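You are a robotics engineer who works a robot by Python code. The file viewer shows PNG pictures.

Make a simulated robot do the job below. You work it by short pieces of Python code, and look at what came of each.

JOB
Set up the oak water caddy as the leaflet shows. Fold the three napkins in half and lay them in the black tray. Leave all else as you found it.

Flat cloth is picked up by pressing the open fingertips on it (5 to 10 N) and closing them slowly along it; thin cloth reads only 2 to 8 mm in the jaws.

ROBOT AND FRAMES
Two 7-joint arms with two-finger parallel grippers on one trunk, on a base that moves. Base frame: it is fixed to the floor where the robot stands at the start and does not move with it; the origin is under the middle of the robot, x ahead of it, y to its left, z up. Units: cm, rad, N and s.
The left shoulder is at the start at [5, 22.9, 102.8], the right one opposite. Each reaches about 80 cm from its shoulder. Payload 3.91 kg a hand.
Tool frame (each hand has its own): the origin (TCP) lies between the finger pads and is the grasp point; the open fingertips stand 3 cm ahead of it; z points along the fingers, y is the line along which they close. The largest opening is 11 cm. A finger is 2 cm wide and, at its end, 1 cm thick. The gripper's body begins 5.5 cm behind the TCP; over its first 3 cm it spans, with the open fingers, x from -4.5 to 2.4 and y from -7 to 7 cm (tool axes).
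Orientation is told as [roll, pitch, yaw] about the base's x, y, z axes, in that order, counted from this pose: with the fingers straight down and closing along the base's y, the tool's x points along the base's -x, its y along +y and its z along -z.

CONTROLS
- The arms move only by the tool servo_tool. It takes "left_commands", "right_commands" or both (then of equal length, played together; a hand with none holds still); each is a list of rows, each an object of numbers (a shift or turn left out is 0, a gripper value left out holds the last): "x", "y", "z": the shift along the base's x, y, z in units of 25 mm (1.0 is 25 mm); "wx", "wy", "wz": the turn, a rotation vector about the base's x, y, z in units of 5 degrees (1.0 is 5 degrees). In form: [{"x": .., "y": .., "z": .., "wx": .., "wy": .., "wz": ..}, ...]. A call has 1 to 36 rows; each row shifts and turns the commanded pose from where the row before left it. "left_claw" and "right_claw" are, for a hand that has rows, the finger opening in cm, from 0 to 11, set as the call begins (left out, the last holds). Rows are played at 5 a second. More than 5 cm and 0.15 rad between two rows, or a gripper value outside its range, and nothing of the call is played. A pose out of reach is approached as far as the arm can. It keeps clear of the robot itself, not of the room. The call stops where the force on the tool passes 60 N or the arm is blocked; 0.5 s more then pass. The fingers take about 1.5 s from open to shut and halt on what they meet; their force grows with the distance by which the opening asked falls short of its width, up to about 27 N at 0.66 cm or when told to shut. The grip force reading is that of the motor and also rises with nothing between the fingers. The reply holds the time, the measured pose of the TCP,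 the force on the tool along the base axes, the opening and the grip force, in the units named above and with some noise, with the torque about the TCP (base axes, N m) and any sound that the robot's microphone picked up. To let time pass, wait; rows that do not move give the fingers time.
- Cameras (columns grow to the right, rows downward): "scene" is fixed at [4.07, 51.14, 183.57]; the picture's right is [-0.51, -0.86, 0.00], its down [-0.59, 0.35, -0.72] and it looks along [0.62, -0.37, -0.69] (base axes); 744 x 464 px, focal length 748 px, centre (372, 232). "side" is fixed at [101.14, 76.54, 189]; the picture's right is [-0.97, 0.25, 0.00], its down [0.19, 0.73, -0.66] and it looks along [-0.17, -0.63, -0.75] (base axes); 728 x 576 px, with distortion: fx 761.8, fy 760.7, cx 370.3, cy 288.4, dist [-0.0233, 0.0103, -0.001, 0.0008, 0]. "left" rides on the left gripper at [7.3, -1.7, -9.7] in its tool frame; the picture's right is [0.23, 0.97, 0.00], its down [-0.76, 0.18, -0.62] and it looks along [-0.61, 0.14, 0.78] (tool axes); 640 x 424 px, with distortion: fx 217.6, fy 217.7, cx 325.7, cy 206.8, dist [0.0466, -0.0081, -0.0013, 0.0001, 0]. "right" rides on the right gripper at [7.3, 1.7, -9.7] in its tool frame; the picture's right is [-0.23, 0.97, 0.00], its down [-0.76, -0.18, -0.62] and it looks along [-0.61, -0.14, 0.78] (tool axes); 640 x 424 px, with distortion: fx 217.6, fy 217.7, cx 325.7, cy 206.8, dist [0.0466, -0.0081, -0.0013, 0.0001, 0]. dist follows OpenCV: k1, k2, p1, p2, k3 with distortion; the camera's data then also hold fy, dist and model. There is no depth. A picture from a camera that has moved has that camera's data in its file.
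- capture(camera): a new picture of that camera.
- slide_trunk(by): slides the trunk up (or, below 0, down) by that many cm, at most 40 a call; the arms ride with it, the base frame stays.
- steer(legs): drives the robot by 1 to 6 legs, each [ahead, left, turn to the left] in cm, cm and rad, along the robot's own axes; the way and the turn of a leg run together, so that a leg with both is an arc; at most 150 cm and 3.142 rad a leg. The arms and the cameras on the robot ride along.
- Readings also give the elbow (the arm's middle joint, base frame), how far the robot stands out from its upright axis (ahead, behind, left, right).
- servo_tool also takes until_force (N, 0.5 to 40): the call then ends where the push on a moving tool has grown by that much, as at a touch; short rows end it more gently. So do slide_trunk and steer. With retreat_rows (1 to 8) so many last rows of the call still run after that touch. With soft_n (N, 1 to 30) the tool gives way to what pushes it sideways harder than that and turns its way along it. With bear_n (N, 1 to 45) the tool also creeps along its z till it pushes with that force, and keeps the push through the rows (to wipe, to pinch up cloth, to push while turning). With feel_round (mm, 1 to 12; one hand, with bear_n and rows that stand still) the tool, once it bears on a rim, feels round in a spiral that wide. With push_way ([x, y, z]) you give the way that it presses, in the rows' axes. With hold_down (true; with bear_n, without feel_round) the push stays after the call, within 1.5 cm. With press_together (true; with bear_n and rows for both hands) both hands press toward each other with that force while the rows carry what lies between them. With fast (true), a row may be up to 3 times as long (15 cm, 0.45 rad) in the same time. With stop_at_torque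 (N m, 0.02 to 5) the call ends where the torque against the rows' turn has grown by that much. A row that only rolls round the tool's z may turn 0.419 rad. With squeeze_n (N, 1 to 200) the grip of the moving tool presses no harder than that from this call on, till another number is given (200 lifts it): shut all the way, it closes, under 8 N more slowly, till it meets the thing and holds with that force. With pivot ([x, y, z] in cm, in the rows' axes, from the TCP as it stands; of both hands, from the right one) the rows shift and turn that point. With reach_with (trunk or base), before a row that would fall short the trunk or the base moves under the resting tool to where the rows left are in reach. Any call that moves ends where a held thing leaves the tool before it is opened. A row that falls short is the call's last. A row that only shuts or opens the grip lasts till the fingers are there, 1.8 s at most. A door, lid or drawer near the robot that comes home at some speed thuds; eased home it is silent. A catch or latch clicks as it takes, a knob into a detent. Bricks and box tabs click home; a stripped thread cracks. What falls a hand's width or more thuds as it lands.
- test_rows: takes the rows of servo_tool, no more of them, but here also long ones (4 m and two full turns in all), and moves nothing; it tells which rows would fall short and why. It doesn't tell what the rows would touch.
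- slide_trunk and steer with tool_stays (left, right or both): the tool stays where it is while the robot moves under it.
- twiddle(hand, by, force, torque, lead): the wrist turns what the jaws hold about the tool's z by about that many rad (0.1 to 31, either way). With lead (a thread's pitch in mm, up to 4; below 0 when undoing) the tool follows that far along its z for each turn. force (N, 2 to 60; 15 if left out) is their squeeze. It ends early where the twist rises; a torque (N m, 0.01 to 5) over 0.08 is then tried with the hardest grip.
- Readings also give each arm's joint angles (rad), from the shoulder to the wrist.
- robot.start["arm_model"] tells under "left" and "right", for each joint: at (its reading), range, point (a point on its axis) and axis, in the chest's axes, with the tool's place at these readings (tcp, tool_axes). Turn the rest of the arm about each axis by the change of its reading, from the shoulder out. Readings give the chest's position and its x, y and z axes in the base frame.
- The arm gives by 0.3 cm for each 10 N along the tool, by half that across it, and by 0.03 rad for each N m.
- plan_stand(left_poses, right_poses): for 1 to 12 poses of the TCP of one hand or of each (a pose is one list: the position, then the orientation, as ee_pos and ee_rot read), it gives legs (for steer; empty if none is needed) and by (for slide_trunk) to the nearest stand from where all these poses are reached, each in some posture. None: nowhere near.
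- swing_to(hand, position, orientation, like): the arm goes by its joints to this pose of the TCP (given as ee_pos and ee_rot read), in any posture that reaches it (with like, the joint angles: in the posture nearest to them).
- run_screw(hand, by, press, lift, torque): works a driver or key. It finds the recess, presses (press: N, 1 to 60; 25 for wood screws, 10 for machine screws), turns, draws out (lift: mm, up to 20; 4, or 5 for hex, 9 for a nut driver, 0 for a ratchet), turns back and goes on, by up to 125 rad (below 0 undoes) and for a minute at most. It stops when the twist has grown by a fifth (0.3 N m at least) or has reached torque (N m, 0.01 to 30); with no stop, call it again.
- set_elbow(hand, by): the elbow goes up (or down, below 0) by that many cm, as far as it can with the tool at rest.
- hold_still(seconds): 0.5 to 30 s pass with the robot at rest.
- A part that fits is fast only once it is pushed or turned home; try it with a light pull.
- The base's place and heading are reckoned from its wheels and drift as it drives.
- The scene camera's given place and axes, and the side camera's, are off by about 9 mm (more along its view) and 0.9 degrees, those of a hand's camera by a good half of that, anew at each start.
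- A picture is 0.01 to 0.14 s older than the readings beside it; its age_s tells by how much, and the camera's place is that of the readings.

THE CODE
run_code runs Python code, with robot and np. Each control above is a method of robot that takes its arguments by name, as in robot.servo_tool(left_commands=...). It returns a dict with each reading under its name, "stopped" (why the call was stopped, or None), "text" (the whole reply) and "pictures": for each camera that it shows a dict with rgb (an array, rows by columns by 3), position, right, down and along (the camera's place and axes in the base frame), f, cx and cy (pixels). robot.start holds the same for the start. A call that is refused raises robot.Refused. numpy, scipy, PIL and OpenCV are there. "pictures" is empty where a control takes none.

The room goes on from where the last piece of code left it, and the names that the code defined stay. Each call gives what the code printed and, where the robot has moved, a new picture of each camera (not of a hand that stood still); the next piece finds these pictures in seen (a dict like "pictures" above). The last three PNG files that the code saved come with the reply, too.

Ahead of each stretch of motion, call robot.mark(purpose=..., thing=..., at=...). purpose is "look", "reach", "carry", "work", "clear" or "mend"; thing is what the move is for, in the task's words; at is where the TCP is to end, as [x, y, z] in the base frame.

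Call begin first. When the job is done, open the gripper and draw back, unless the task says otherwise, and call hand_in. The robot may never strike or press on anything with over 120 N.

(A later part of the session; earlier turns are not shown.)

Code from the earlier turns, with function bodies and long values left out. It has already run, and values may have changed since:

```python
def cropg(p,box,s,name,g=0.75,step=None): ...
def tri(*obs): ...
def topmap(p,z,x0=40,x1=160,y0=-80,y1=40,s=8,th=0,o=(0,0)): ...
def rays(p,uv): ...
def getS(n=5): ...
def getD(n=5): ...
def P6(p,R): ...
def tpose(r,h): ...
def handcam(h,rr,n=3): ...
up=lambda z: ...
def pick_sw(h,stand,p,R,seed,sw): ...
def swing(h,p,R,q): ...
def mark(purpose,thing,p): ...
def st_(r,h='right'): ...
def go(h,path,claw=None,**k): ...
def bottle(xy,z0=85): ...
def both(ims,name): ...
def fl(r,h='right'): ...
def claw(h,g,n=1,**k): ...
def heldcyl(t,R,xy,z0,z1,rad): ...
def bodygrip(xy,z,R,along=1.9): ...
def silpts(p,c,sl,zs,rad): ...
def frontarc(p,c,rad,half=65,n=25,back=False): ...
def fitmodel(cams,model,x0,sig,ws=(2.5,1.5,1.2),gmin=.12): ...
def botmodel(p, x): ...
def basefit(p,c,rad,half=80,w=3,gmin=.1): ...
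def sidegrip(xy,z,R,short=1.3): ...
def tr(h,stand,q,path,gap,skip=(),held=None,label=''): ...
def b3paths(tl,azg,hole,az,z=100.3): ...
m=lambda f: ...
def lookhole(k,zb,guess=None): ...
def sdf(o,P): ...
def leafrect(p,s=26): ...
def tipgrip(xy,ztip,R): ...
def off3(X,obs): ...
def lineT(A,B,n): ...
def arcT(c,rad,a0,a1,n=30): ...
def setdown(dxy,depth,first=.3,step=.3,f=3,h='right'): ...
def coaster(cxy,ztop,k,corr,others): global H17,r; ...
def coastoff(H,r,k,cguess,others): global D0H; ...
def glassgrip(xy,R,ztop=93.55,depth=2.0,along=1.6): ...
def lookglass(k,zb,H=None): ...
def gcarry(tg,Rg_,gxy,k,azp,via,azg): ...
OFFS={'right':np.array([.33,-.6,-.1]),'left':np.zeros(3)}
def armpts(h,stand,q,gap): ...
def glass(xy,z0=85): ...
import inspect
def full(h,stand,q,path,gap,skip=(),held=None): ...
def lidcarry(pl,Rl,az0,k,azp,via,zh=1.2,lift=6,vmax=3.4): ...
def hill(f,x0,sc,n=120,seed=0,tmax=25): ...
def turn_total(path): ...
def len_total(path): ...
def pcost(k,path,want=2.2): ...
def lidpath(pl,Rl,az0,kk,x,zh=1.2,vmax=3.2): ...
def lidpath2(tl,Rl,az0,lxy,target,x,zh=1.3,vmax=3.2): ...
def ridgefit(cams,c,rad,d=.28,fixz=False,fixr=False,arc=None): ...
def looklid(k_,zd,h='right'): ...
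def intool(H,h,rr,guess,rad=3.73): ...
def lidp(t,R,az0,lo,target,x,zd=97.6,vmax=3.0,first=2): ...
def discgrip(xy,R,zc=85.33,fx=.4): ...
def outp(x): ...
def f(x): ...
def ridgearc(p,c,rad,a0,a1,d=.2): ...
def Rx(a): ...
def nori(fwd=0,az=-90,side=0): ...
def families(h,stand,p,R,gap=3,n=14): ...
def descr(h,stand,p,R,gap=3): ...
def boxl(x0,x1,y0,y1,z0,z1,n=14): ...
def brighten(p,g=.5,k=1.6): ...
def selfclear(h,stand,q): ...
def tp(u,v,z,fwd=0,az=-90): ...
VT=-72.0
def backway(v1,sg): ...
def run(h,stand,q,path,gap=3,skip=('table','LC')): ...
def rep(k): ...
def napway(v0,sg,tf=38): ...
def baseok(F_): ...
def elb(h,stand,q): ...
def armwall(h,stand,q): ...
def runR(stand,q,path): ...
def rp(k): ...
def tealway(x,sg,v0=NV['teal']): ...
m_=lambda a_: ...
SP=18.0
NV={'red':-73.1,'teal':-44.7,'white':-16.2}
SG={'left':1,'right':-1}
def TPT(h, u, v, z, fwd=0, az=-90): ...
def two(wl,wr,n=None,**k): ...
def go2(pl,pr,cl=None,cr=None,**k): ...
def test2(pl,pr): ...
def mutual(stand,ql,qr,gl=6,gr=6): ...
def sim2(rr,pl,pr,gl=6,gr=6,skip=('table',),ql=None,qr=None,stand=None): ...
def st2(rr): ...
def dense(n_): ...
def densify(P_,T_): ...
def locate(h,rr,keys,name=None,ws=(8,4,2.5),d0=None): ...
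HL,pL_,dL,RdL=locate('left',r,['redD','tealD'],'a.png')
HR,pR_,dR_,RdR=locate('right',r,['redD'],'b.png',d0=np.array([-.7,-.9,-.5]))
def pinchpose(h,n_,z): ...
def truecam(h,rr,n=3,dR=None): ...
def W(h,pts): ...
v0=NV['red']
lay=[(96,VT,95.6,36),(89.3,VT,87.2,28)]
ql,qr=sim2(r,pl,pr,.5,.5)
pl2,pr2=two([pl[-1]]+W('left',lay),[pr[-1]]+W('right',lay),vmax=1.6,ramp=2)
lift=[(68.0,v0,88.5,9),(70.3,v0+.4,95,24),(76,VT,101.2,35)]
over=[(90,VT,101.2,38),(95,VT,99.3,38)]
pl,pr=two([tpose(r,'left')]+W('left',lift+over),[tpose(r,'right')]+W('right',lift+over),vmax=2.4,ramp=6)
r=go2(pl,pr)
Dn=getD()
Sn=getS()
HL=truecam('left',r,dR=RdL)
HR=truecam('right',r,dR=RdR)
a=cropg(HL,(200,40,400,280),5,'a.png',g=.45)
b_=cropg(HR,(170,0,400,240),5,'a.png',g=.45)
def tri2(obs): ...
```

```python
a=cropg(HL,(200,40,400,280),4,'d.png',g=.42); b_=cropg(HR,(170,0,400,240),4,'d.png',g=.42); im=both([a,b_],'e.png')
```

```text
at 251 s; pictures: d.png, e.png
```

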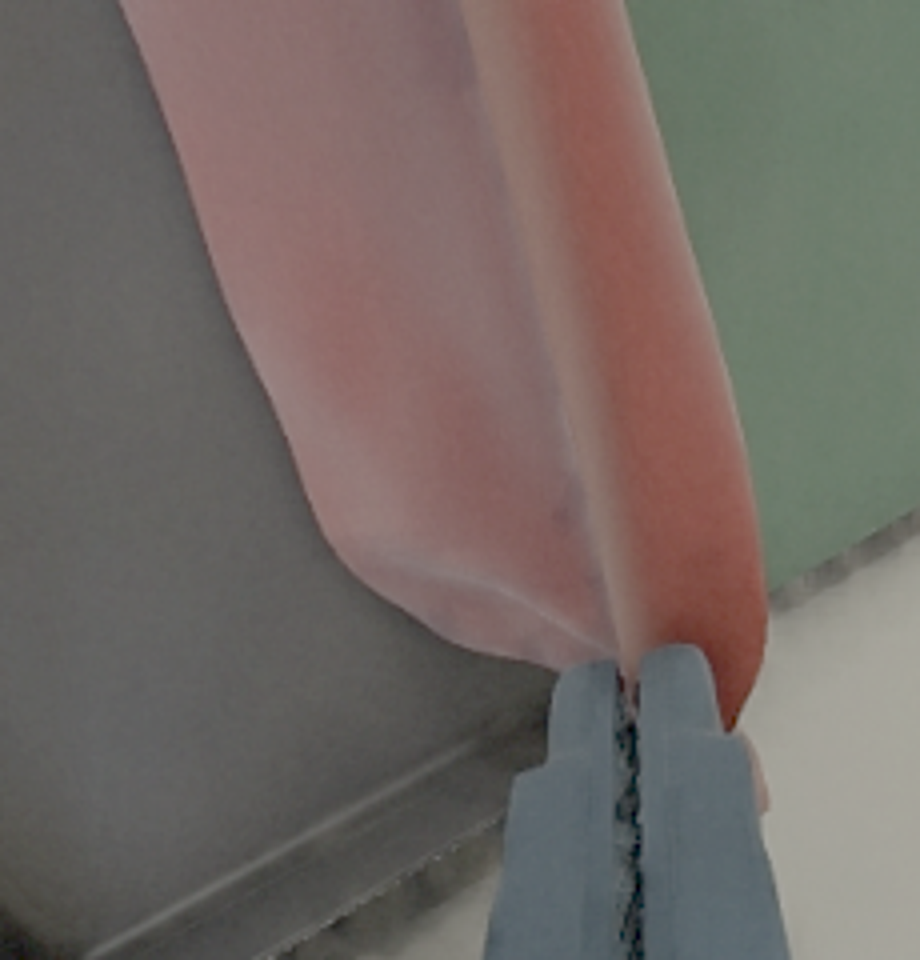

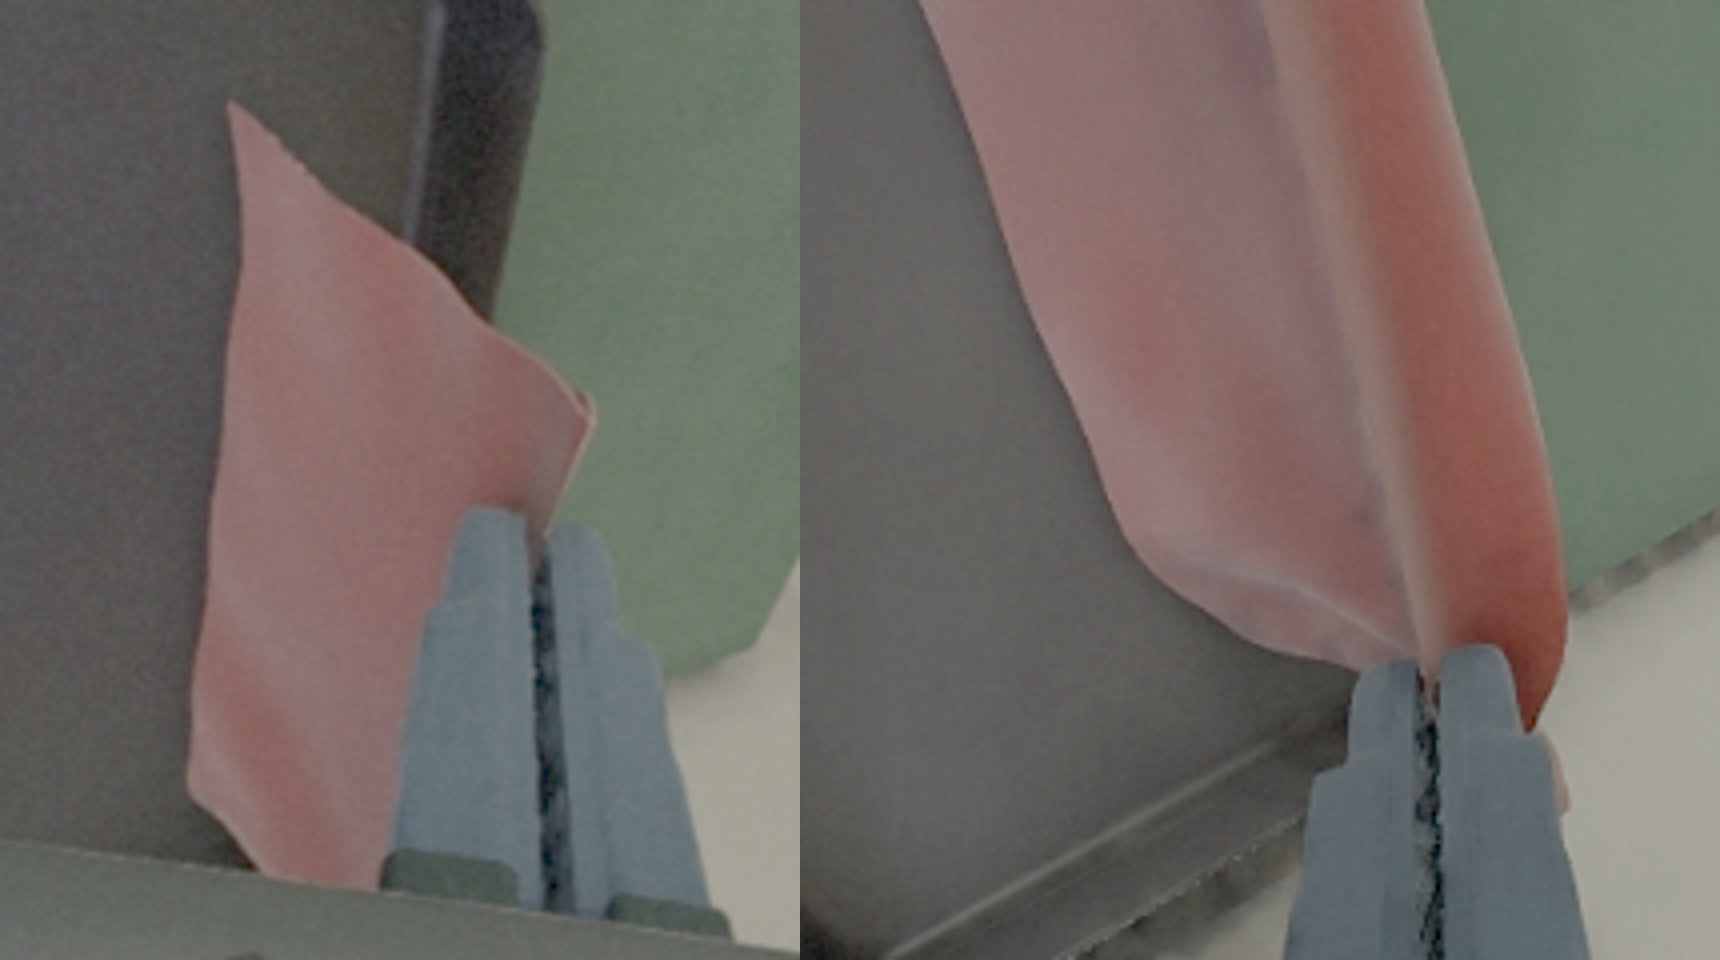

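```python
def W(h,pts,sp=None): return [TPT(h,u,v+SG[h]*(sp or SP)/2,z,f) for u,v,z,f in pts]
lay=[(99.2,VT,99.2,41),(99.0,VT,97.4,40),(93.0,VT,92.4,30),(88.2,VT,86.9,20)]
pl2,pr2=two([tpose(r,'left')]+W('left',lay,17.7),[tpose(r,'right')]+W('right',lay,17.7),vmax=1.5,ramp=3,rnd=.8)
sim2(r,pl2,pr2,2.6,2.6); test2(pl2,pr2); print(np.array([p+3*R_[:,2]+OFFS['left'] for p,R_ in pl2]))
```

```text
17 rows
 L mg 0.33 sp 0.08 cl (0.8, 'trayN', 'finger', 17) self 5.0 wall 22.1 tab 19.4 sw [-65, -64, -65, -67, -70, -72] 
 R mg 0.34 sp 0.10 cl (0.8, 'trayN', 'finger', 17) self 4.8 wall 4.2 tab 16.3 sw [174, 175, 175, 174, 173, 173]
 elbow-wall 7.4 mutual (2.6, 'body', 'cam') 
 ql [ 1.36 -0.05 -2.    0.89  1.28 -1.04 -0.11] qr [ 0.79 -0.02 -0.17  0.87  0.17 -1.3   1.4 ]
test: every row is in reach
[[ 94.96 -63.01  99.03]
 [ 95.21 -63.02  99.04]
 [ 95.94 -63.04  99.07]
 [ 97.17 -63.08  99.12]
 [ 98.57 -63.13  99.11]
 [ 99.07 -63.15  98.29]
 [ 98.52 -63.15  97.05]
 [ 97.39 -63.15  96.04]
 [ 96.21 -63.15  95.06]
 [ 95.04 -63.15  94.08]
 [ 93.86 -63.15  93.1 ]
 [ 92.74 -63.15  92.07]
 [ 91.72 -63.15  90.92]
 [ 90.72 -63.15  89.77]
 [ 89.71 -63.15  88.62]
 [ 88.87 -63.15  87.66]
 [ 88.37 -63.15  87.09]
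 [ 88.2  -63.15  86.9 ]]
at 251 s; pictures: scene, side
```

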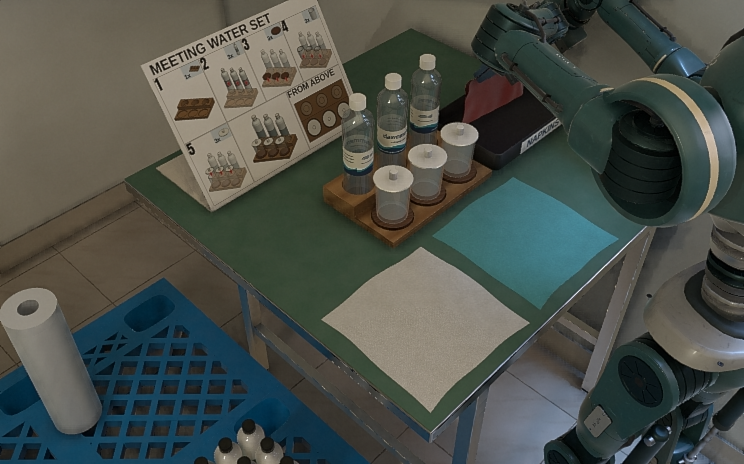

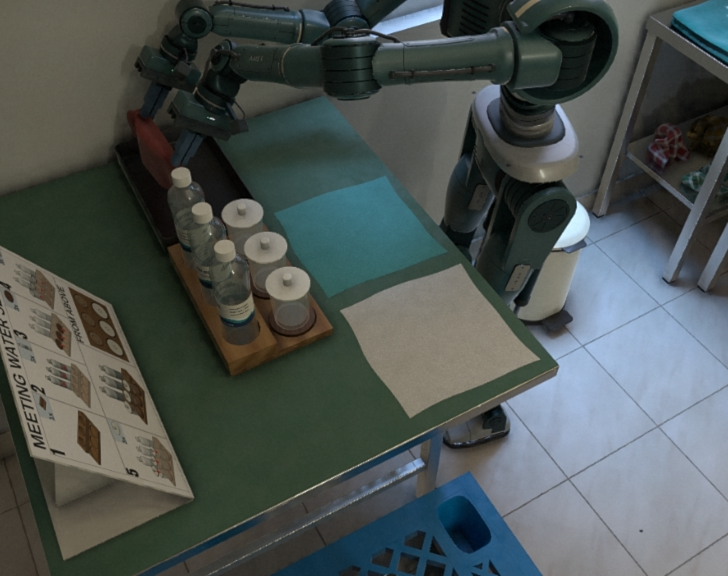

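```python
lay=[(99.2,VT,99.2,41),(99.0,VT,97.4,40),(93.0,VT,92.4,29),(88.2,VT,86.9,18)]
pl2,pr2=two([tpose(r,'left')]+W('left',lay,17.7),[tpose(r,'right')]+W('right',lay,17.7),vmax=1.5,ramp=3,rnd=.8)
mark('work','napkin',pl2[-1][0])
r=go2(pl2,pr2); st2(r)
Dn=getD(); Sn=getS(); HL=truecam('left',r,dR=RdL); HR=truecam('right',r,dR=RdR)
both([topmap(brighten(HL,.9),85.7,80,104,-90,-54,s=22),topmap(brighten(HR,.9),85.7,80,104,-90,-54,s=22)],'c.png')
both([cropg(Dn,(100,90,300,260),5,'a.png',g=.55),cropg(Sn,(420,30,620,200),5,'a.png',g=.55)],'e.png')
```

```text
left stop: None | t 254.4 | T [ 87.   -62.65  89.83] z [0.308, 0.001, -0.951] gap 0.2 grip 16.9 F [-0.22 -0.46  0.9 ] M [-0.02 -0.01 -0.02] 
   q [ 1.35 -0.06 -1.97  0.85  1.31 -1.06 -0.17] sw -74 elbow [ 70.46 -37.54 120.41] stand [ 31.37 -45.38 -17.57 128.07]
   ["left joints allow a turn about the tool's z of: [2.793, -3.316]", "right joints allow a turn about the tool's z of: [1.92, -4.712]"]
right stop: None | t 254.4 | T [ 87.97 -80.1   90.15] z [0.313, 0.0, -0.95] gap 0.2 grip 15.5 F [0.05 0.19 0.2 ] M [0.06 0.   0.02] 
   q [ 0.82 -0.01 -0.2   0.82  0.18 -1.32  1.41] sw 171 elbow [ 52.32 -75.2  108.31] stand [ 31.37 -45.38 -17.57 128.07]
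   ["left joints allow a turn about the tool's z of: [2.793, -3.316]", "right joints allow a turn about the tool's z of: [1.92, -4.712]"]
   right elbow-wall 7.4 self 4.9
at 254 s; pictures: scene, right, left, side, c.png, a.png, e.png
```

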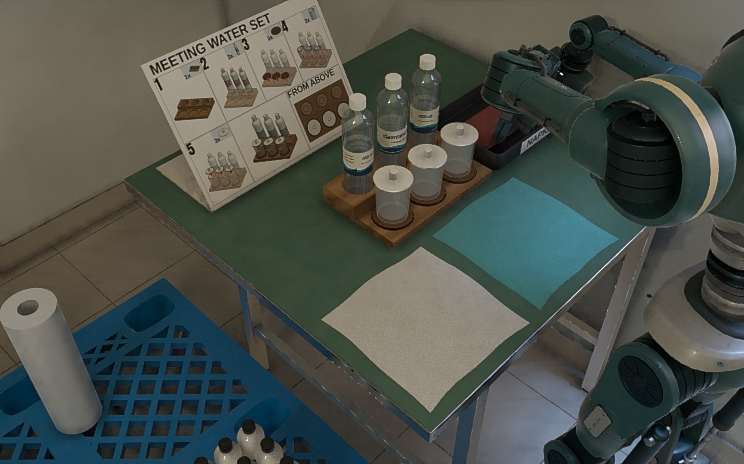

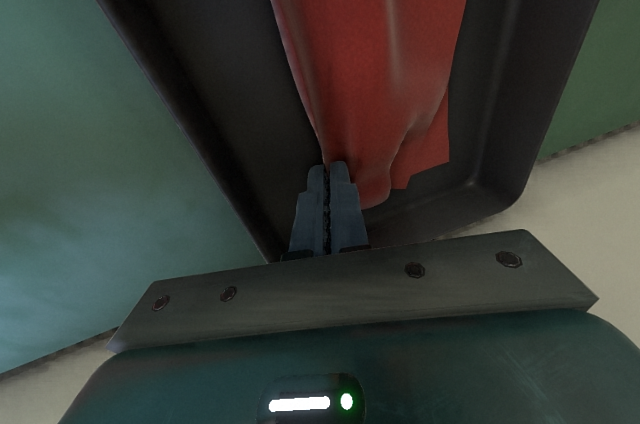

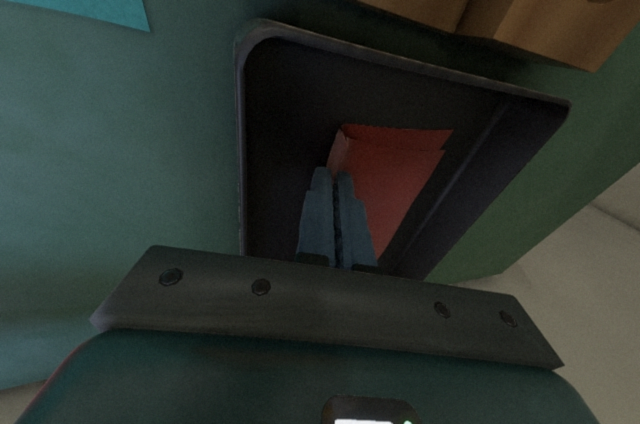

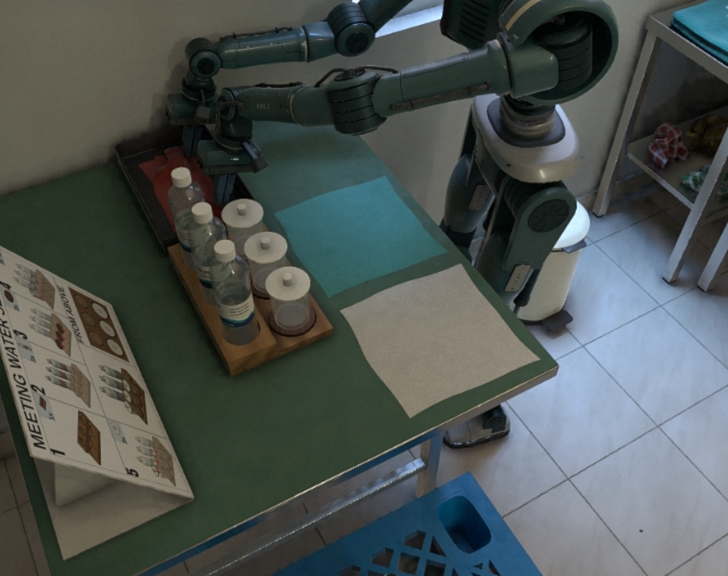

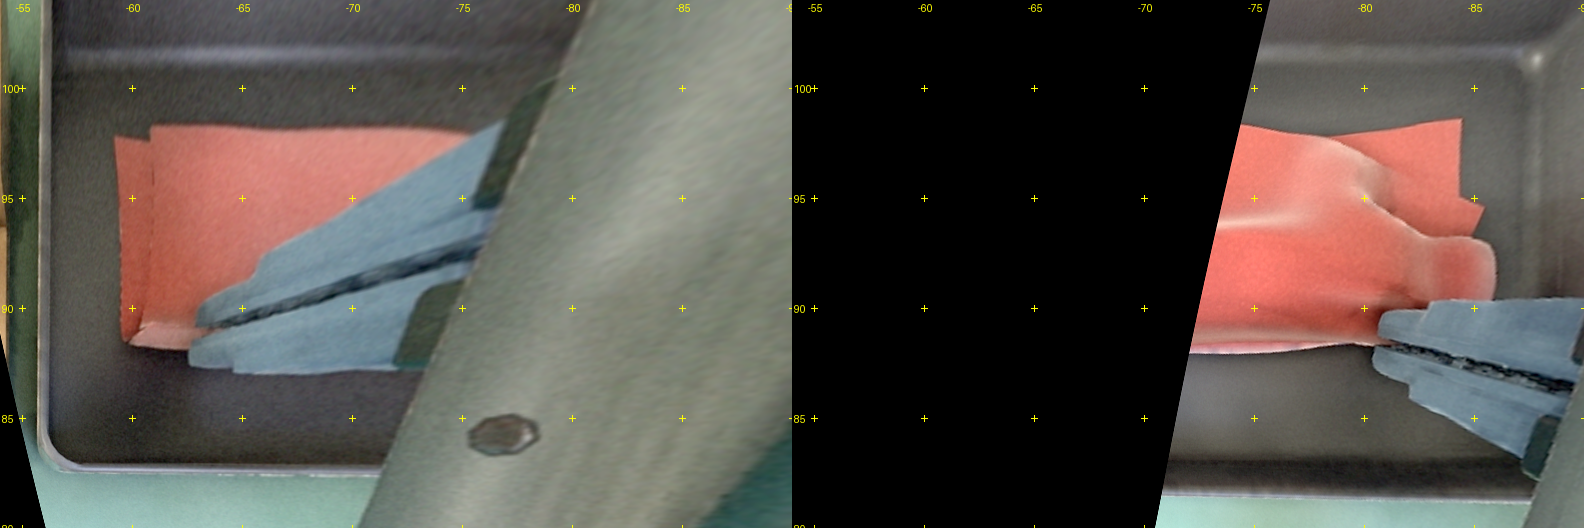

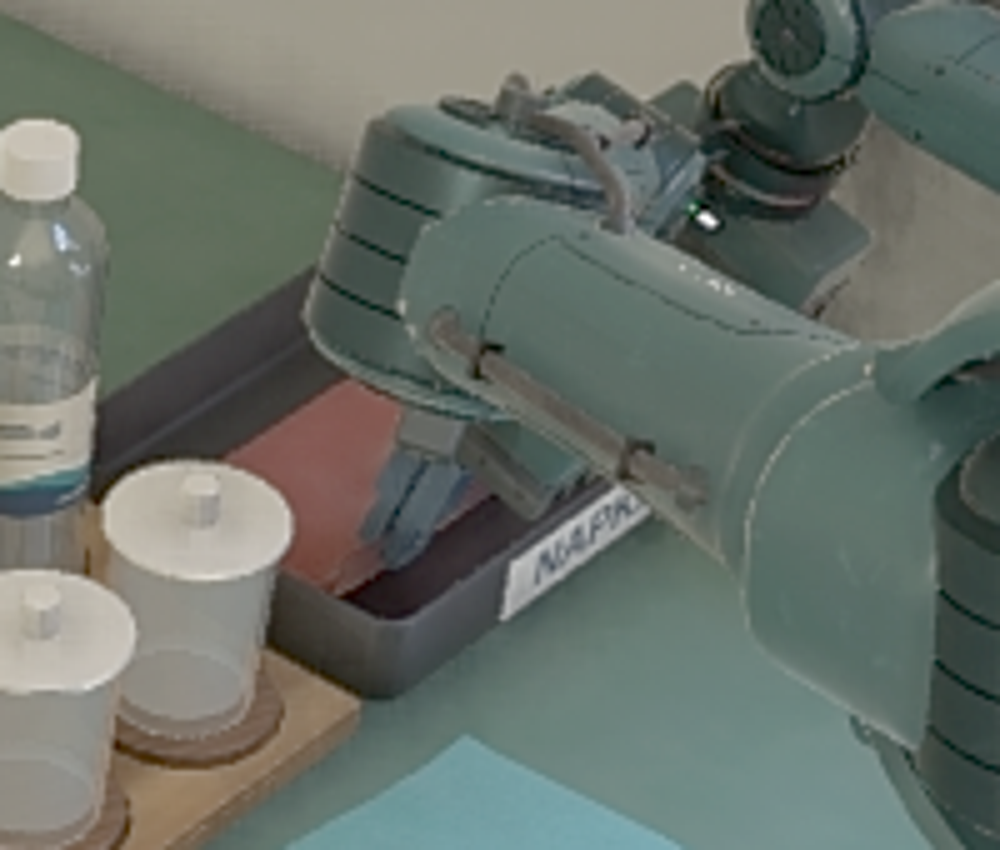

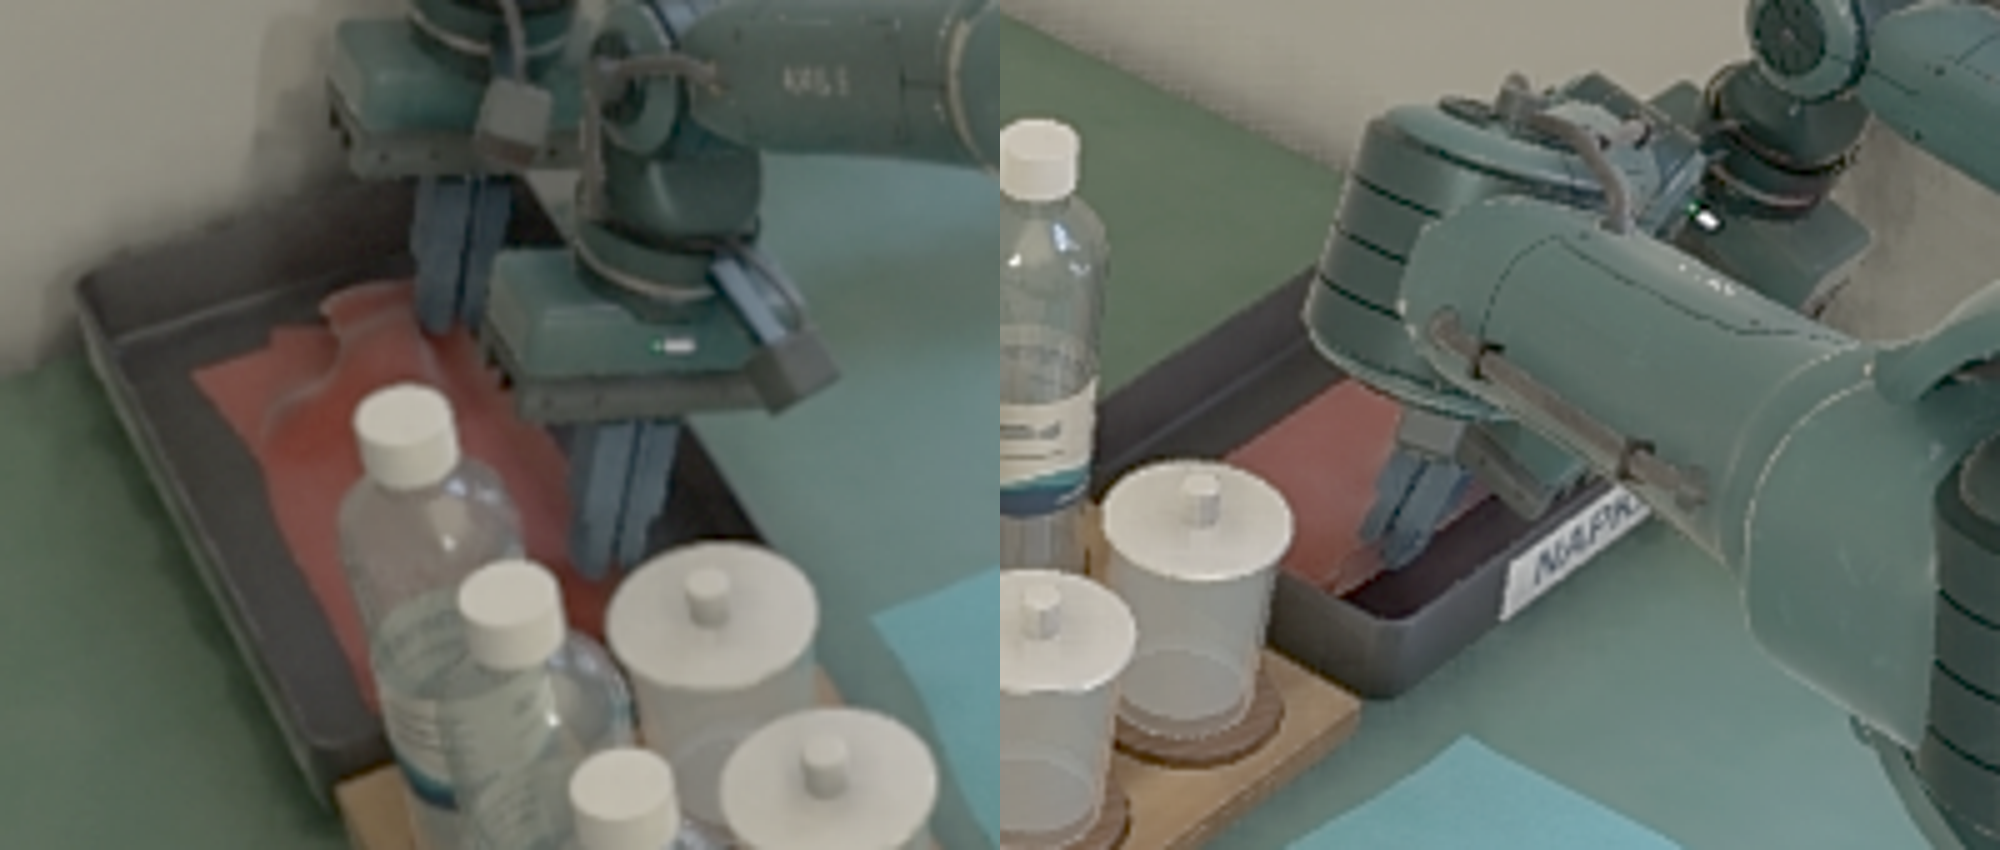

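```python
cropg(HR,(300,20,480,230),6,'d.png',g=.45); cropg(HL,(300,100,480,260),6,'f.png',g=.45); cropg(Dn,(125,130,205,200),14,'g.png',g=.5)
for a_,b_ in [((449,162),(138,165)),((406,189),(155,156))]: print(tri2([(HR,a_),(Dn,b_)]))
```

```text
(array([ 98.58, -84.37,  85.52]), [0.27, 0.27])
(array([ 94.51, -85.32,  85.64]), [0.25, 0.25])
at 254 s; pictures: d.png, f.png, g.png
```

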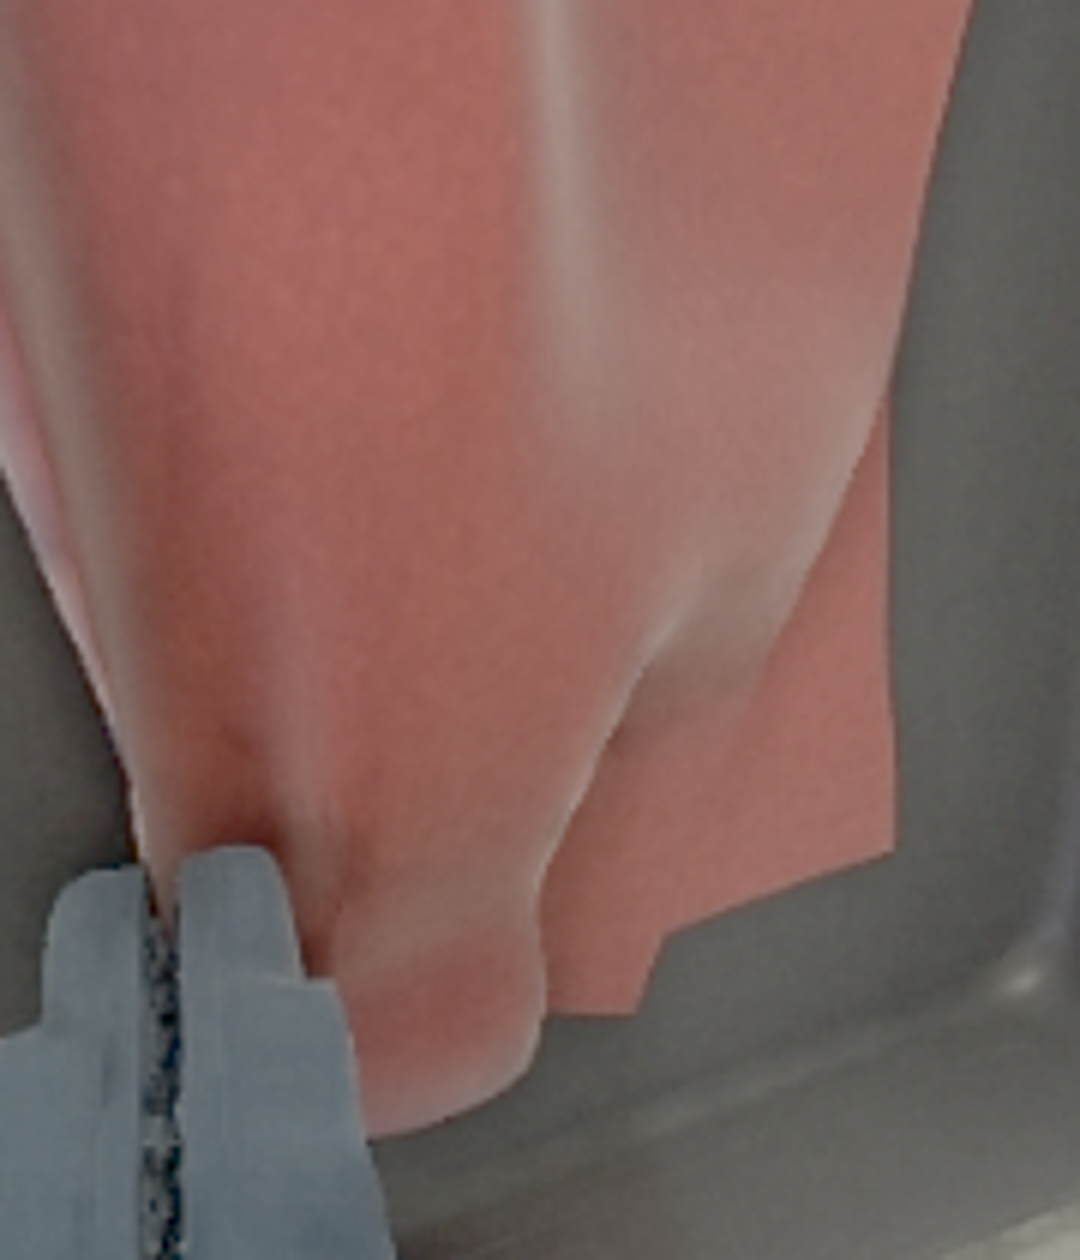

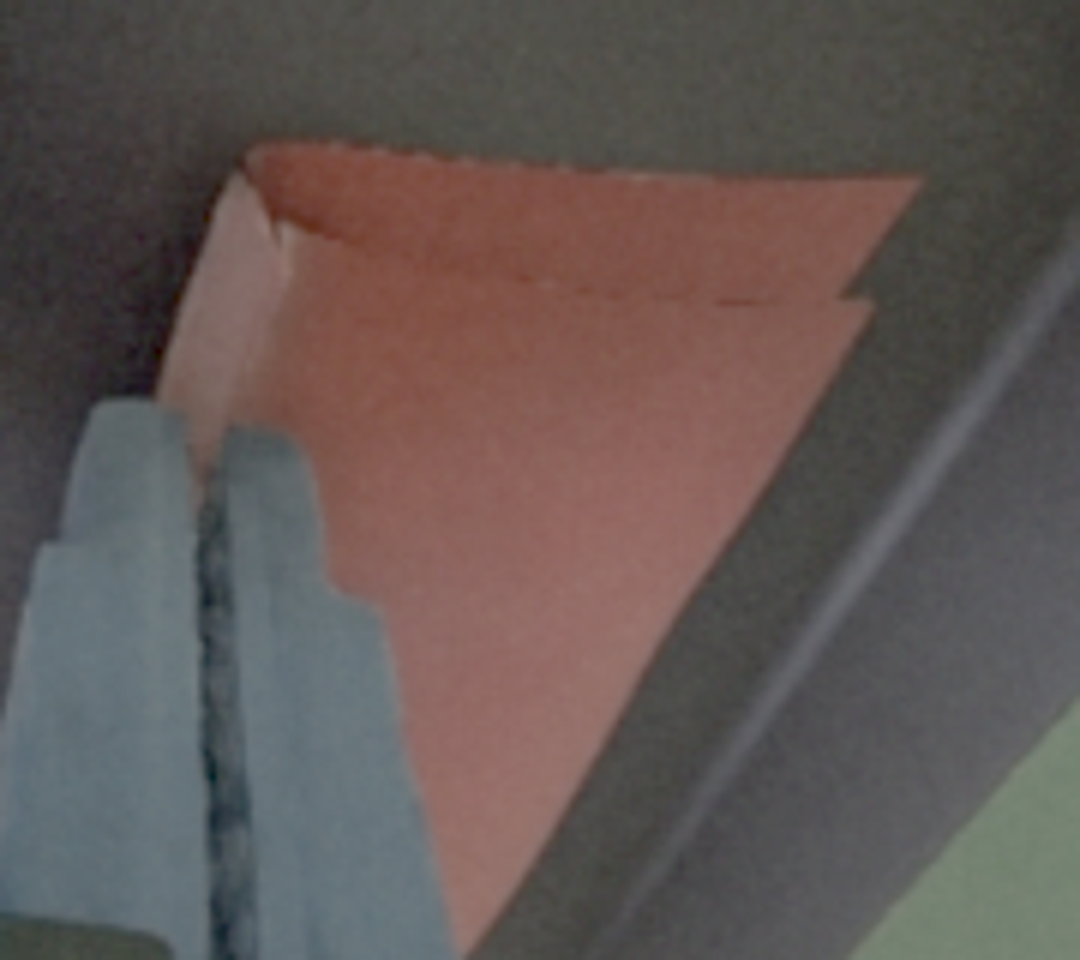

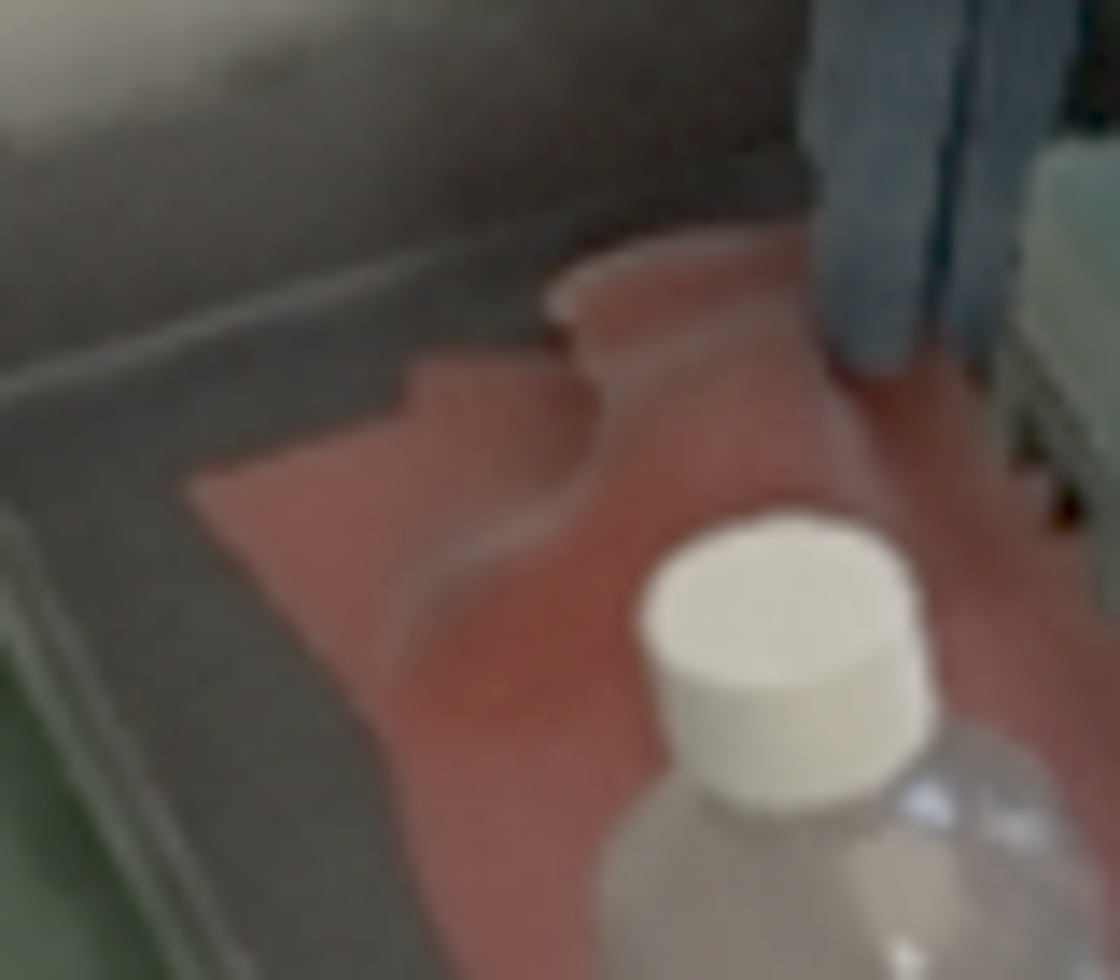

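```python
up_=[(92.5,VT,93,29),(98.5,VT,99,40),(99.6,VT,100.3,42)]
pl2,pr2=two([tpose(r,'left')]+W('left',up_,17.7),[tpose(r,'right')]+W('right',up_,17.7),vmax=1.9,ramp=3,rnd=.8)
sim2(r,pl2,pr2,.5,.5)
mark('mend','napkin',pl2[-1][0])
r=go2(pl2,pr2); st2(r)
Dn=getD(); Sn=getS(); HL=truecam('left',r,dR=RdL); HR=truecam('right',r,dR=RdR)
both([cropg(Dn,(90,70,220,220),6,'a.png',g=.5),cropg(Sn,(420,20,560,150),6,'a.png',g=.5)],'e.png')
both([cropg(HL,(200,40,400,280),4,'a.png',g=.42),cropg(HR,(170,0,400,240),4,'a.png',g=.42)],'f.png')
```

```text
12 rows
 L mg 0.35 sp 0.03 cl (2.0, 'trayN', 'finger', 0) self 5.0 wall 22.1 tab 19.5 sw [-75, -72, -69, -66, -65] 
 R mg 0.34 sp 0.05 cl (2.0, 'trayN', 'finger', 0) self 4.9 wall 4.3 tab 17.0 sw [171, 172, 172, 173, 174]
 elbow-wall 7.4 mutual (2.6, 'body', 'cam') 
 ql [ 1.56 -0.05 -2.04  0.85  1.09 -1.03 -0.05] qr [ 1.03 -0.06 -0.15  0.72  0.23 -1.02  1.38]
left stop: None | t 257.2 | T [ 97.38 -62.73 102.77] z [0.671, 0.001, -0.742] gap 0.2 grip 16.1 F [ 0.17 -0.56  0.5 ] M [-0.02  0.07 -0.01] 
   q [ 1.57 -0.06 -2.07  0.85  1.11 -1.02 -0.04] sw -63 elbow [ 71.42 -37.79 127.11] stand [ 31.35 -45.39 -17.57 128.05]
   ["left joints allow a turn about the tool's z of: [2.967, -3.665]", "right joints allow a turn about the tool's z of: [1.92, -4.712]"]
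right stop: None | t 257.2 | T [ 98.28 -80.1  102.97] z [0.671, 0.003, -0.742] gap 0.2 grip 14.9 F [-0.19  0.46 -0.4 ] M [ 0.02 -0.04  0.02] 
   q [ 1.03 -0.06 -0.14  0.72  0.22 -1.02  1.38] sw 174 elbow [ 56.1  -74.93 113.8 ] stand [ 31.35 -45.39 -17.57 128.05]
   ["left joints allow a turn about the tool's z of: [2.967, -3.665]", "right joints allow a turn about the tool's z of: [1.92, -4.712]"]
   right elbow-wall 7.5 self 5.0
at 258 s; pictures: scene, right, left, side, e.png, a.png, f.png
```

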